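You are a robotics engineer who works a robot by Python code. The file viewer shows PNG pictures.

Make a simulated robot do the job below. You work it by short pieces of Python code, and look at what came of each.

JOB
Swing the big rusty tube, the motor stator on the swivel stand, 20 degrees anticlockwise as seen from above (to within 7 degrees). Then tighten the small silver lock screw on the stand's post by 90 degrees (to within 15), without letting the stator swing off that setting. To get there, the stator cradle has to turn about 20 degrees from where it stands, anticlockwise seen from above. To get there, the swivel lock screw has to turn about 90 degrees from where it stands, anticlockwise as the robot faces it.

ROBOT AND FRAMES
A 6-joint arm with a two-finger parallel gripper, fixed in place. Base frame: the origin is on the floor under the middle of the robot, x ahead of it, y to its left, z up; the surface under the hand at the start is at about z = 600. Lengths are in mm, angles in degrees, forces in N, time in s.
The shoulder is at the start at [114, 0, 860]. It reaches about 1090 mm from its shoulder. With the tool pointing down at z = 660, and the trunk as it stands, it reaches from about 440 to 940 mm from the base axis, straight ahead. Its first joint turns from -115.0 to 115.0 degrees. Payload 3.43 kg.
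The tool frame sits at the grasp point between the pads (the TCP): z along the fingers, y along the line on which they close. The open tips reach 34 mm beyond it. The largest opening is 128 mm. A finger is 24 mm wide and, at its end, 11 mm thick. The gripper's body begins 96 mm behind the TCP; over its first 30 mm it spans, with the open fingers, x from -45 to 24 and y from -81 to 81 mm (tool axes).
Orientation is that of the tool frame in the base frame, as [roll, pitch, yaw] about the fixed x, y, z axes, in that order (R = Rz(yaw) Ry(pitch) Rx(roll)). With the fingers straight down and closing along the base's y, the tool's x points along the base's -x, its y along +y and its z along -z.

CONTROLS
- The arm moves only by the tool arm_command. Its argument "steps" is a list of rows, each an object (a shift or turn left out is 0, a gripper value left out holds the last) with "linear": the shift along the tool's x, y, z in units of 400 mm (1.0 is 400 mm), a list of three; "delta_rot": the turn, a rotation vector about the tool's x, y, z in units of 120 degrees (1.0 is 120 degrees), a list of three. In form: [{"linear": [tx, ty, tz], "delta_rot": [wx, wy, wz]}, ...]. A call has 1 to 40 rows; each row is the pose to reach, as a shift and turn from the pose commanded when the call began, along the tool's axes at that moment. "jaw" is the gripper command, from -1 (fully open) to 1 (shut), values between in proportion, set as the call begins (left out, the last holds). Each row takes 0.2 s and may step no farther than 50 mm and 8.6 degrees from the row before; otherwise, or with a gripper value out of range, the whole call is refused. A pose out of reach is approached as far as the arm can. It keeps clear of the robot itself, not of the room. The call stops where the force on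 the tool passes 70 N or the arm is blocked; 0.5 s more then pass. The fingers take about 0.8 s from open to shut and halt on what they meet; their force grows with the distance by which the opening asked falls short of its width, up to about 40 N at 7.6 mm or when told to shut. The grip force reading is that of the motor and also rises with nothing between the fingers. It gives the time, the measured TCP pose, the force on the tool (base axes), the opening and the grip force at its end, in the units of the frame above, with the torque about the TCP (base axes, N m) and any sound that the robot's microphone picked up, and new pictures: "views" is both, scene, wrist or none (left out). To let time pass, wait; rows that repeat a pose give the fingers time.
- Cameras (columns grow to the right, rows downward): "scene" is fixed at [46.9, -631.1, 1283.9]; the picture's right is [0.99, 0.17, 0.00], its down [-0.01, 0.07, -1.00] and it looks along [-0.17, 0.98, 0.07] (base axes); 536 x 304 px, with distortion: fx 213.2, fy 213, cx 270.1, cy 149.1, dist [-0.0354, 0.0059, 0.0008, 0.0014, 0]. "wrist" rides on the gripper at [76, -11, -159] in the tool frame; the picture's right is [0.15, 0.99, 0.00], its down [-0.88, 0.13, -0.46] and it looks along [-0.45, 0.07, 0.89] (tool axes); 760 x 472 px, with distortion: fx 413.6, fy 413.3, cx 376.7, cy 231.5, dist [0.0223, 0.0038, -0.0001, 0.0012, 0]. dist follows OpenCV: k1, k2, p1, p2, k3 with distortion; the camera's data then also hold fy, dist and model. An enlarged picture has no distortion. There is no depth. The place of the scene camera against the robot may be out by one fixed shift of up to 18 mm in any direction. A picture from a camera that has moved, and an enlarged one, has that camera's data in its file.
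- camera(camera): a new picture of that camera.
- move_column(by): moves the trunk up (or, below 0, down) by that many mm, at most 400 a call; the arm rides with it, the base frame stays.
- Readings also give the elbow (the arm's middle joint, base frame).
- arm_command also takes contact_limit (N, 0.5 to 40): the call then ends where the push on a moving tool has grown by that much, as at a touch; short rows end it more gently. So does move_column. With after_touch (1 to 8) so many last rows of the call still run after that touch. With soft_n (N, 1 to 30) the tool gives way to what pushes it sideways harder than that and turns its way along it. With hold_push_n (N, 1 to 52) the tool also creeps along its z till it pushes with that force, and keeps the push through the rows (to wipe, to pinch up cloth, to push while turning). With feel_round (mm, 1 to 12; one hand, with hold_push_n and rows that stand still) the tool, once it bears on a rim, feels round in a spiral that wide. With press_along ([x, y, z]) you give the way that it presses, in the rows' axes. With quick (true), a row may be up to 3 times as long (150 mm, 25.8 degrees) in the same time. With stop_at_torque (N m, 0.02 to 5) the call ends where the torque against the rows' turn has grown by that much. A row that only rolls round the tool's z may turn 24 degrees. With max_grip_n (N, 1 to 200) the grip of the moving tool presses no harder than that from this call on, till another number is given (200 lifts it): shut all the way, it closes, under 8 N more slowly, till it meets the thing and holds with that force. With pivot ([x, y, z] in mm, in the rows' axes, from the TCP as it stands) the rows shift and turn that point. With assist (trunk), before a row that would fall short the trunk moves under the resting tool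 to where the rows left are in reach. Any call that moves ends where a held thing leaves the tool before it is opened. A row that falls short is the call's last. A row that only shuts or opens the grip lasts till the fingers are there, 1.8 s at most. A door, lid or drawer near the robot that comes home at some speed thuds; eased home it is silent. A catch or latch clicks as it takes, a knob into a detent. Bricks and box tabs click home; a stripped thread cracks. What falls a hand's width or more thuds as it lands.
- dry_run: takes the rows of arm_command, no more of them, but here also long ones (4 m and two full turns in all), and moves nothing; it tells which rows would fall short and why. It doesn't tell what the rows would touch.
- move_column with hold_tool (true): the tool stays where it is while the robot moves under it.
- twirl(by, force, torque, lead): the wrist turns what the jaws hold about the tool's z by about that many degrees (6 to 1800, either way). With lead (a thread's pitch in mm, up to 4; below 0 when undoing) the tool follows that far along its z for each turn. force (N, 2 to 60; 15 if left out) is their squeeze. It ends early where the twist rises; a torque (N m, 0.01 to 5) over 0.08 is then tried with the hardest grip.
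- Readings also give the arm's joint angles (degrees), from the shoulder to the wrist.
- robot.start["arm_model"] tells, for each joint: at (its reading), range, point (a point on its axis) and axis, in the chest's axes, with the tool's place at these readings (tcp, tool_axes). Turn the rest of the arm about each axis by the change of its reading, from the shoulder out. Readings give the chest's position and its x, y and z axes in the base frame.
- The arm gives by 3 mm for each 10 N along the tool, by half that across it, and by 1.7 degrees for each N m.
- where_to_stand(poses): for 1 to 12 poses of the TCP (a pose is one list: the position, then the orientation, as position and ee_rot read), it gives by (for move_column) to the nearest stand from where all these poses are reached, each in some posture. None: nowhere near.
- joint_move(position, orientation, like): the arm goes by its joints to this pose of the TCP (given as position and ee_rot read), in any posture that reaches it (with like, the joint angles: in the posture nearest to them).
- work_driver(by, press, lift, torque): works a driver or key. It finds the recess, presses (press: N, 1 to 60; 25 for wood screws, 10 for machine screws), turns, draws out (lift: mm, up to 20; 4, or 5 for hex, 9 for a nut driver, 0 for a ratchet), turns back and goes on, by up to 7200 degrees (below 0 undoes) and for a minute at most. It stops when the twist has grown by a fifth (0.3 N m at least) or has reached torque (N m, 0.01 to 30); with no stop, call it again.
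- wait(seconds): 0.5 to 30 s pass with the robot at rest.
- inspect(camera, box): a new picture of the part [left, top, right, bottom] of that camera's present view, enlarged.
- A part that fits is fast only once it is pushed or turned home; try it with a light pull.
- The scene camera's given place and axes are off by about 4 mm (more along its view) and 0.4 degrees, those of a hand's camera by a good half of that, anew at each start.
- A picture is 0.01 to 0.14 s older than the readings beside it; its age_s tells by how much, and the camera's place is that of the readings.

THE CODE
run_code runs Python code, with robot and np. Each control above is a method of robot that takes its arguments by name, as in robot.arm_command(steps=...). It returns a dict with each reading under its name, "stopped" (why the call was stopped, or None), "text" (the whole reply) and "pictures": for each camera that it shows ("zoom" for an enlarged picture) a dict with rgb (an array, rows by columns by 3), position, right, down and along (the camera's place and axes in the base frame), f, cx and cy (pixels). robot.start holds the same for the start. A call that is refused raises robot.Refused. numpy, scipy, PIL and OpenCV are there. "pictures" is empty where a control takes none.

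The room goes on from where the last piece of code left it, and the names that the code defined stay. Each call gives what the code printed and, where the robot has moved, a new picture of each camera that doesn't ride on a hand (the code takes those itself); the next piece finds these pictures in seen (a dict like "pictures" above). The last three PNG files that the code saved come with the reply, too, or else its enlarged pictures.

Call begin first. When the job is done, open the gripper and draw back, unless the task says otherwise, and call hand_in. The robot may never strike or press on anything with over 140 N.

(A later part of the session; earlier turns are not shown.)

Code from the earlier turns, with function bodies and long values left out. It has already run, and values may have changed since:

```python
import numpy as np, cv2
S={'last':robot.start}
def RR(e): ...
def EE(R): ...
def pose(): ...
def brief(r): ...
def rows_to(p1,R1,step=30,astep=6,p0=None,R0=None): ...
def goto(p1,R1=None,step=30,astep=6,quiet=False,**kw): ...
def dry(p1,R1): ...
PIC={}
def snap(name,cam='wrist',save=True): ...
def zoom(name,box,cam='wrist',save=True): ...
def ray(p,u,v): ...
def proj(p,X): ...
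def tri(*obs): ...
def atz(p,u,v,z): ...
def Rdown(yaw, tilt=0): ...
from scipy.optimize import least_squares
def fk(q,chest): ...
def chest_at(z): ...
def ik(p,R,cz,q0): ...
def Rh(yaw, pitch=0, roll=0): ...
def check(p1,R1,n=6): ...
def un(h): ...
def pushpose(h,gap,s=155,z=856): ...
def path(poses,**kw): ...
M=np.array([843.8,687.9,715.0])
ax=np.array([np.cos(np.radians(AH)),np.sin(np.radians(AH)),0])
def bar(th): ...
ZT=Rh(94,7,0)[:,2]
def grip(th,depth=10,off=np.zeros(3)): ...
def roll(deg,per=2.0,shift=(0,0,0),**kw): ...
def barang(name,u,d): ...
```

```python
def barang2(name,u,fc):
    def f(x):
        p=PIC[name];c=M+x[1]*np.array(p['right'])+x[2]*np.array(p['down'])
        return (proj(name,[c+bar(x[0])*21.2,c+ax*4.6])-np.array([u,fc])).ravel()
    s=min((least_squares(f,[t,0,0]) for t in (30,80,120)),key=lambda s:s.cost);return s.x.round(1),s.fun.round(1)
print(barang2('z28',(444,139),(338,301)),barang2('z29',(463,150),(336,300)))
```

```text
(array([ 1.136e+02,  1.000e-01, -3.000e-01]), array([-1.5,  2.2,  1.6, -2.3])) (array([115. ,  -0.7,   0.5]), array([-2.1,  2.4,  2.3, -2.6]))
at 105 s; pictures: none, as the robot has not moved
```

```python
r=robot.arm_command(steps=[{'linear':[0,0,0]}]*6,jaw=0.55);S['last']=r;brief(r)
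r=roll(-22,per=3,contact_limit=5)
r=robot.arm_command(steps=[{'linear':[0,0,0]}]*10,jaw=1,max_grip_n=35);S['last']=r;brief(r)
zoom('z30',[310,140,450,247])
r=roll(7,per=1.0,stop_at_torque=0.6)
zoom('z31',[310,140,450,247])
```

```text
stop None | pos [843.3, 664.2, 718.5] rot [102.0, 53.5, -166.2] F [-0.3, -0.3, -0.5] T [0.0, -0.02, 0.06] w 28.4 gf 0.1 q [-30.0, 75.4, 0.0, 30.9, 90.3, 63.1, -68.8] t 106.9
stop None | pos [843.9, 664.5, 718.5] rot [98.4, 31.9, -171.2] F [0.4, 0.3, -0.9] T [0.01, 0.0, 0.0] w 28.4 gf 0.1 q [-30.0, 75.9, 0.0, 29.6, 89.7, 63.3, -46.0] t 109.0
hand bar-angle 117.4 | M in tool [-1.1 -1.  23.5] F tool [0.3 0.6 0.6] screw torque 0.00 swivel torque 0.03 w 28.4
stop None | pos [845.4, 665.4, 719.3] rot [97.8, 31.6, -171.7] F [3.3, 1.5, -0.4] T [0.35, 0.13, 0.17] w 15.9 gf 30.2 q [-30.0, 76.2, 0.0, 29.5, 90.3, 63.4, -46.0] t 112.7
stop None | pos [845.0, 664.9, 719.0] rot [97.9, 37.8, -170.9] F [5.0, 1.8, 0.9] T [0.49, 0.42, 0.05] w 16.4 gf 31.9 q [-29.9, 76.2, 0.0, 29.7, 90.9, 63.7, -52.8] t 114.8
hand bar-angle 123.9 | M in tool [ 0.5 -1.4 23.3] F tool [-3.9 -2.4  1.9] screw torque 0.10 swivel torque -0.36 w 16.4
at 115 s; pictures: scene, z30.png, z31.png
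```

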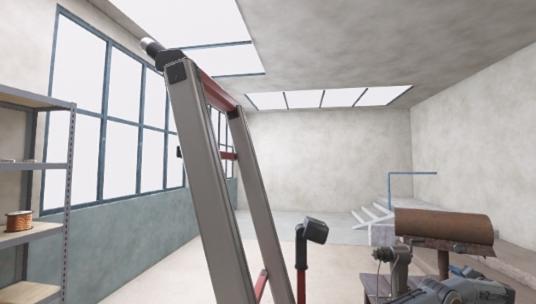

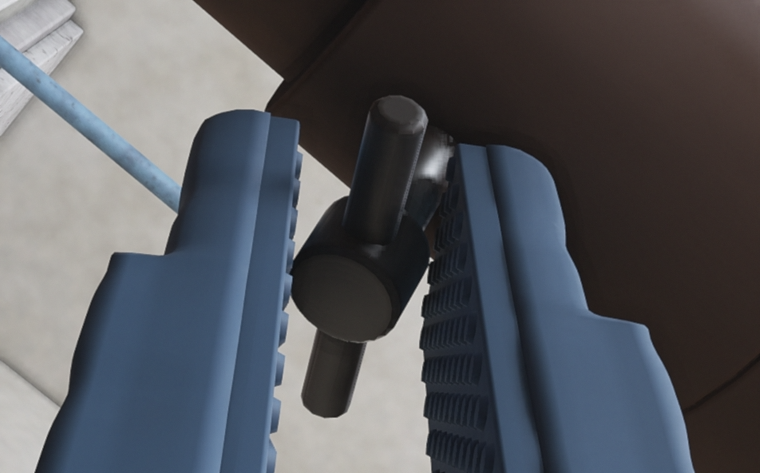

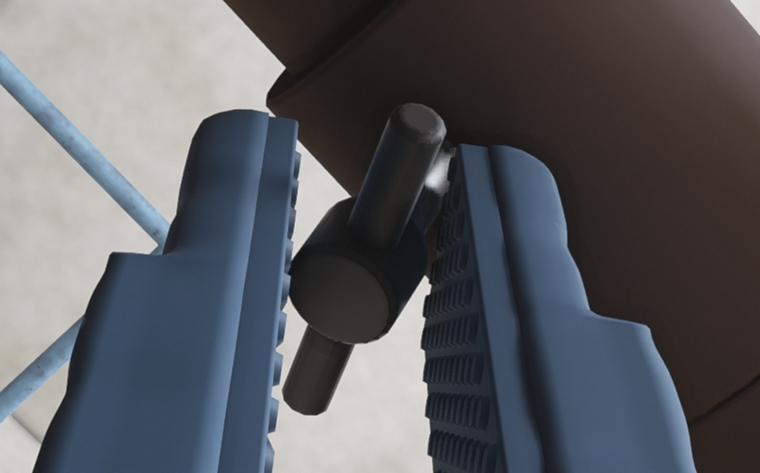

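```python
print(barang('z30',(398,112),(326,400)),barang('z31',(418,120),(305,398)))
```

```text
(array([114.5,  -1.6,  -1. ]), array([-0.8,  2. ,  0.9, -2.3])) (array([114.8,  -1. ,  -0.6]), array([-1.7,  3.2,  1.9, -3.7]))
at 115 s; pictures: none, as the robot has not moved
```

```python
r=robot.arm_command(steps=[{'linear':[0,0,0]}]*4,max_grip_n=25);S['last']=r;brief(r)
r=roll(12,per=1.0,stop_at_torque=0.3)
zoom('z32',[310,140,450,247])
r=roll(6,per=0.75,stop_at_torque=0.3)
zoom('z33',[310,140,450,247])
```

```text
stop None | pos [845.0, 664.9, 718.9] rot [97.8, 38.2, -171.1] F [4.2, 2.1, 2.3] T [0.44, 0.32, 0.04] w 16.4 gf 24.1 q [-29.9, 76.2, 0.0, 30.0, 91.2, 63.7, -53.5] t 116.1
stop None | pos [844.0, 663.3, 717.1] rot [100.6, 50.4, -167.5] F [3.4, -1.6, -0.6] T [0.22, 0.24, 0.18] w 17.2 gf 23.6 q [-29.9, 75.8, 0.0, 30.4, 90.4, 63.6, -65.6] t 119.2
hand bar-angle 136.8 | M in tool [-1.7 -0.8 24.6] F tool [-1.8 -1.7 -1. ] screw torque 0.06 swivel torque -0.46 w 17.2
stop None | pos [844.1, 663.0, 717.0] rot [102.3, 55.8, -165.1] F [-0.8, -3.3, -0.7] T [0.15, 0.29, 0.15] w 17.5 gf 24.3 q [-29.9, 76.3, 0.0, 29.4, 89.9, 63.9, -70.6] t 122.3
hand bar-angle 143.0 | M in tool [-1.8 -0.9 24.9] F tool [ 1.2  1.4 -3.9] screw torque 0.13 swivel torque -0.05 w 17.5
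at 123 s; pictures: scene, z32.png, z33.png
```

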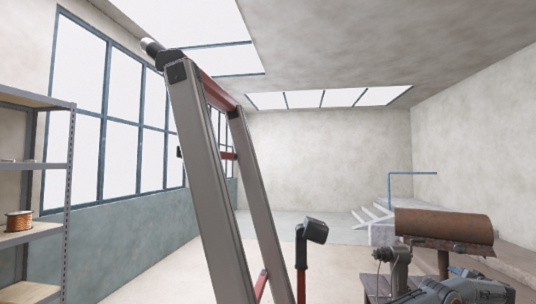

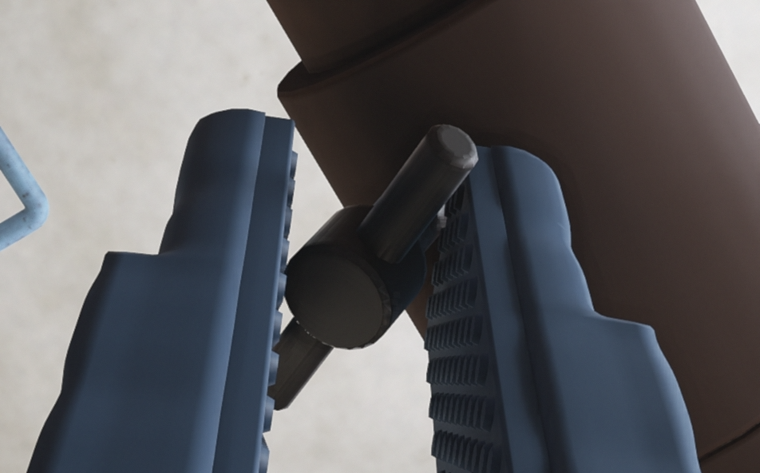

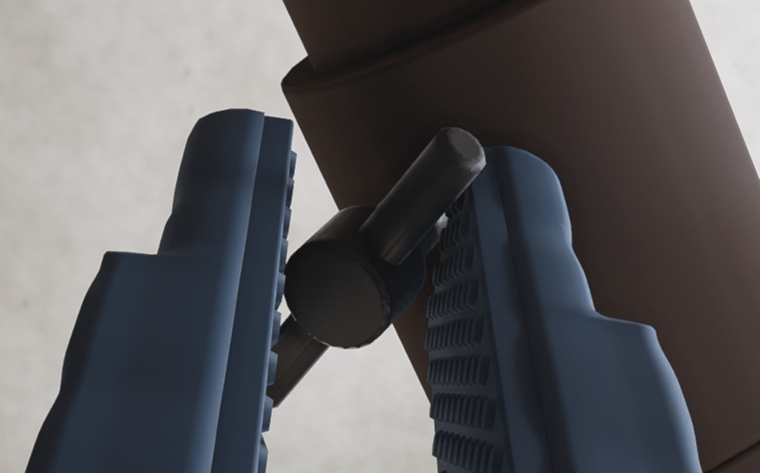

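```python
print(barang2('z33',(463,148),(336,300)))
r=roll(2.25,per=0.75,stop_at_torque=0.3)
r=robot.arm_command(steps=[{'linear':[0,0,0]}]*6,jaw=0.53);S['last']=r;brief(r)
pp,R=pose()
r=goto(pp-ZT*45,R,step=5,contact_limit=4)
r=goto([842,575,735],Rh(90,7,120),step=10,astep=4,contact_limit=5)
snap('w24');c=proj('w24',[844,684,717])[0]
zoom('z34',[c[0]-62,c[1]-38,c[0]+62,c[1]+38])
r=goto([842,575,735],Rh(90,7,30),step=10,astep=6,contact_limit=5)
snap('w25',save=False);c=proj('w25',[844,684,717])[0]
zoom('z35',[c[0]-62,c[1]-38,c[0]+62,c[1]+38])
```

```text
(array([118.4,  -0.4,  -0.9]), array([-1.8,  2. ,  1.9, -2.1]))
stop None | pos [844.2, 663.0, 717.0] rot [102.9, 57.8, -164.4] F [-1.5, -3.5, 0.0] T [0.14, 0.39, 0.15] w 17.5 gf 24.7 q [-29.9, 76.2, 0.0, 29.4, 90.0, 63.9, -72.8] t 123.6
hand bar-angle 145.3 | M in tool [-1.6 -0.8 24.9] F tool [ 2.5  0.7 -4.1] screw torque 0.16 swivel torque 0.06 w 17.5
stop None | pos [844.4, 662.9, 716.7] rot [102.6, 57.7, -164.4] F [-0.4, 0.4, -0.1] T [0.0, 0.0, -0.01] w 30.4 gf 0.0 q [-29.8, 77.0, 0.0, 28.1, 89.7, 64.3, -71.8] t 126.5
stop None | pos [847.2, 620.0, 723.8] rot [103.7, 58.7, -164.5] F [-1.5, 0.0, -1.0] T [0.0, -0.02, -0.03] w 30.4 gf 0.0 q [-27.2, 69.0, 0.0, 42.8, 92.0, 65.7, -80.1] t 128.8
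stop None | pos [841.1, 575.4, 733.8] rot [98.0, 29.7, -176.0] F [0.0, -0.2, -0.1] T [-0.01, 0.02, -0.02] w 30.4 gf 0.0 q [-24.9, 60.4, 0.0, 58.7, 96.2, 65.1, -58.8] t 131.0
stop None | pos [842.6, 573.6, 736.1] rot [104.3, -59.3, 168.1] F [-0.9, -0.7, 0.1] T [0.02, 0.0, 0.03] w 30.4 gf 0.0 q [-24.8, 60.6, 0.0, 57.8, 95.3, 65.2, 32.1] t 134.5
at 134 s; pictures: scene, w24.png, z34.png, z35.png
```

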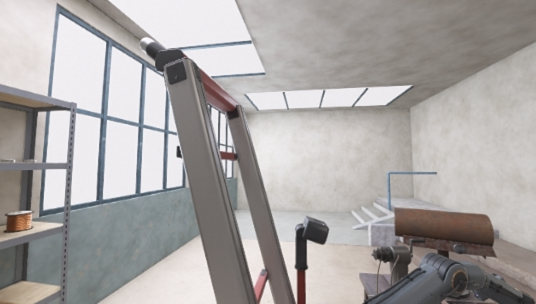

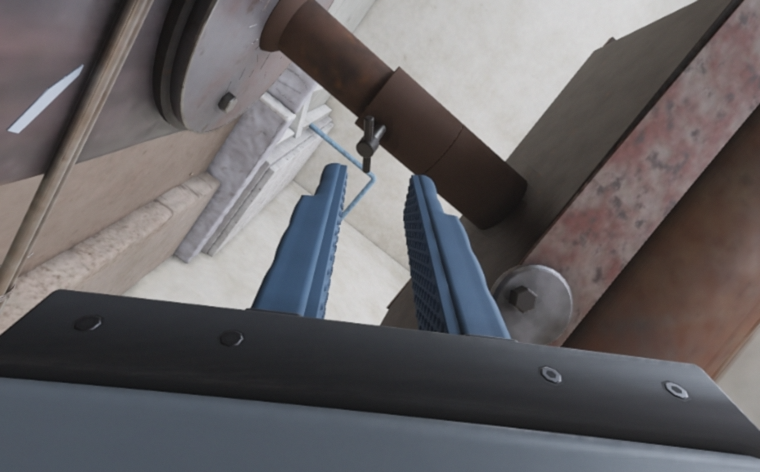

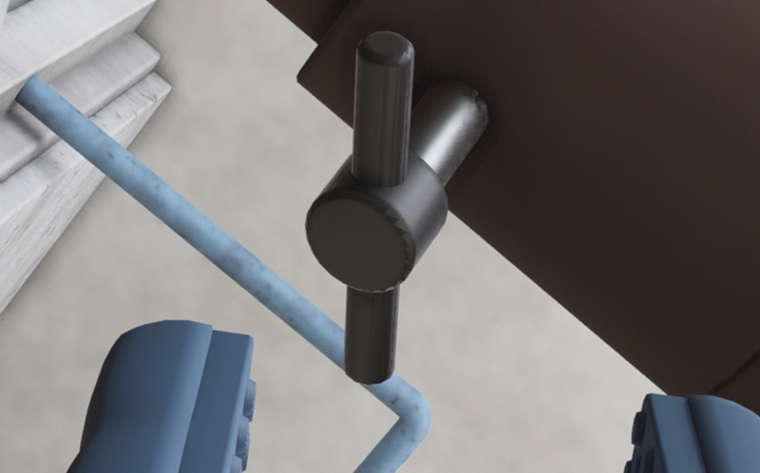

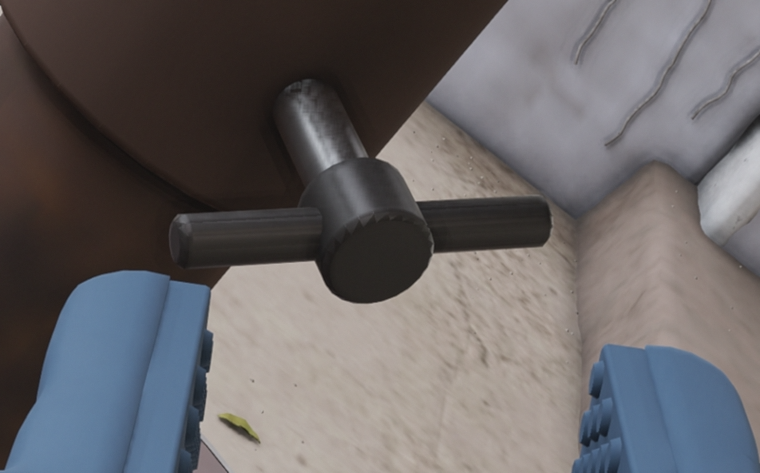

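```python
print(barang('z34',(385,47),(369,368)),barang('z35',(180,241),(546,221)))
a=tri(('z34',385,47),('z35',180,241));b=tri(('z34',369,368),('z35',546,221));d=a[0]-b[0];print(a,b,np.degrees(np.arctan2(np.hypot(d[0],d[1]),d[2])))
r=goto([840,470,770],Rh(88,7,10),step=15,astep=4,contact_limit=5)
r=robot.move_column(by=100); S['last']=r; brief(r)
r=goto([850,470,830],Rh(88,5,0),step=15,astep=3,jaw=-1)
snap('w26')
r=goto([760,350,952],Rh(80,15,0),step=15,astep=3)
snap('w27')
```

```text
(array([119. ,   0.4,  -0.4]), array([-1.1,  3.5,  1.2, -3.9])) (array([119.1,  -0.4,  -0.4]), array([ 4.3,  1. , -4.5, -1. ]))
(array([826.8, 678.5, 704.7]), [0.0, 0.0]) (array([859.9, 697.5, 725.5]), [0.0, 0.0]) 118.59011736789179
stop None | pos [839.1, 469.2, 769.0] rot [125.8, -77.7, 142.8] F [-1.0, 0.1, -0.1] T [0.02, 0.02, 0.01] w 30.4 gf 0.1 q [-17.7, 50.4, 0.0, 72.9, 95.0, 69.5, 47.1] t 139.3
stop None | pos [840.2, 470.0, 868.1] rot [125.6, -77.7, 142.9] F [0.5, -0.1, -0.5] T [0.01, 0.0, -0.02] w 30.4 gf 0.1 q [-17.2, 54.1, 0.0, 65.5, 93.3, 69.8, 51.0] t 141.1
stop None | pos [849.6, 472.1, 831.9] rot [179.9, -85.2, 87.8] F [-0.8, 0.0, -0.6] T [0.0, 0.01, 0.02] w 127.5 gf 0.1 q [-17.0, 59.0, 0.0, 63.0, 96.3, 71.2, 57.8] t 142.5
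stop None | pos [759.6, 348.5, 950.6] rot [-179.5, -75.1, 79.9] F [0.2, 0.1, 0.8] T [-0.02, 0.0, 0.01] w 127.5 gf 0.0 q [-10.3, 28.9, 0.0, 93.6, 87.5, 65.4, 60.8] t 145.6
at 146 s; pictures: scene, w26.png, w27.png
```

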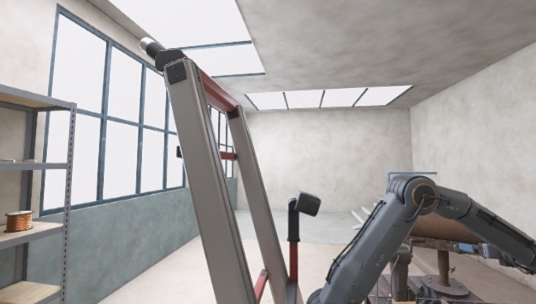

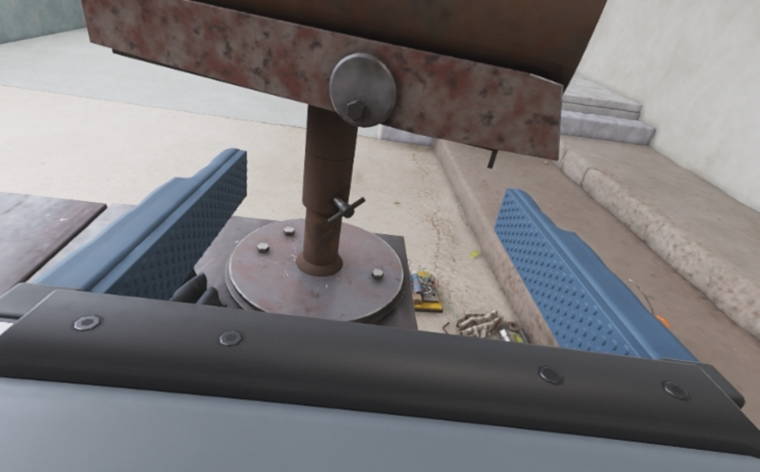

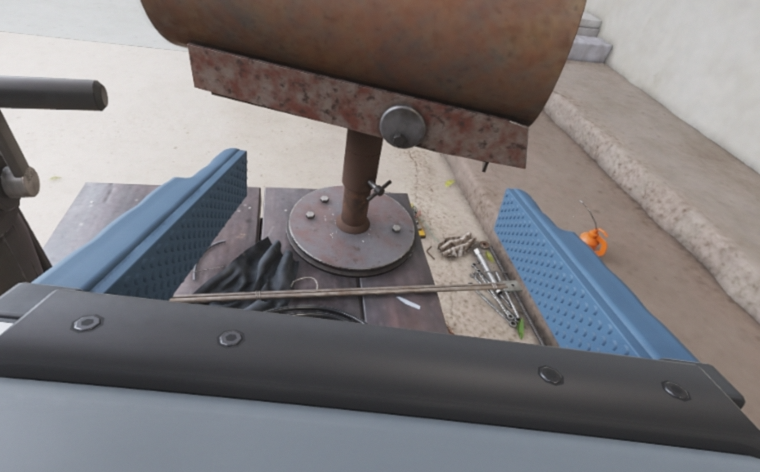

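```python
for n,a,b in [('w3',(489,189),(209,63)),('w10',(559,153),(89,36)),('w26',(558,160),(90,42)),('w27',(526,168),(195,87))]:
    d=atz(n,*b,833)-atz(n,*a,833);print(n,np.degrees(np.arctan2(d[1],d[0])).round(1),np.linalg.norm(d).round(1))
r=robot.move_column(by=150); S['last']=r; brief(r)
r=goto([600,280,1150],Rh(60,60,60),step=20,astep=5)
snap('w28')
zoom('z36',[350,170,536,304],cam='scene')
```

```text
w3 140.4 397.5
w10 159.4 387.7
w26 159.5 388.0
w27 159.4 395.1
stop None | pos [760.8, 348.0, 1101.8] rot [-179.5, -75.1, 79.8] F [-0.6, 0.1, 0.0] T [-0.01, -0.01, 0.02] w 127.5 gf 0.0 q [-9.5, 34.1, 0.0, 85.0, 85.5, 66.3, 64.5] t 147.9
stop None | pos [598.5, 280.6, 1149.1] rot [153.3, -14.6, 123.4] F [0.8, 0.3, -0.2] T [0.03, -0.01, 0.02] w 127.5 gf 0.0 q [-20.3, 4.8, 0.0, 98.6, 23.2, 54.8, 70.4] t 151.3
at 151 s; pictures: scene, w28.png, z36.png
```

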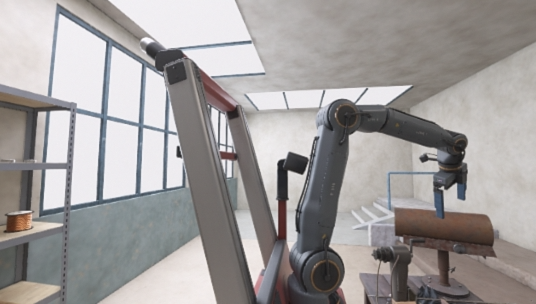

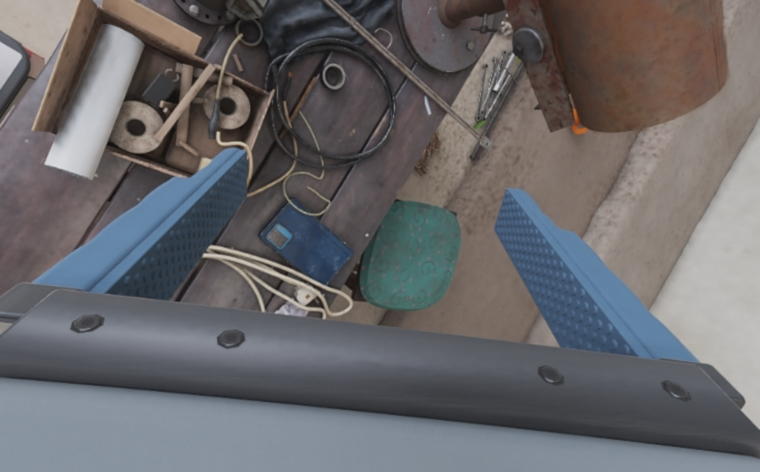

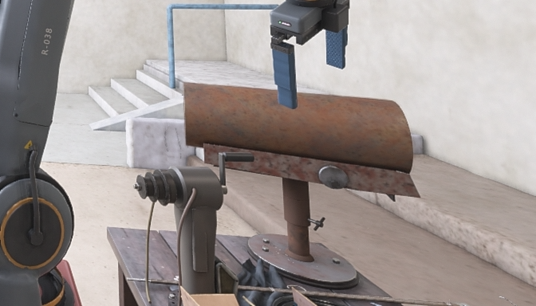

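Request:
hand_in()

```text
Handed in.
```

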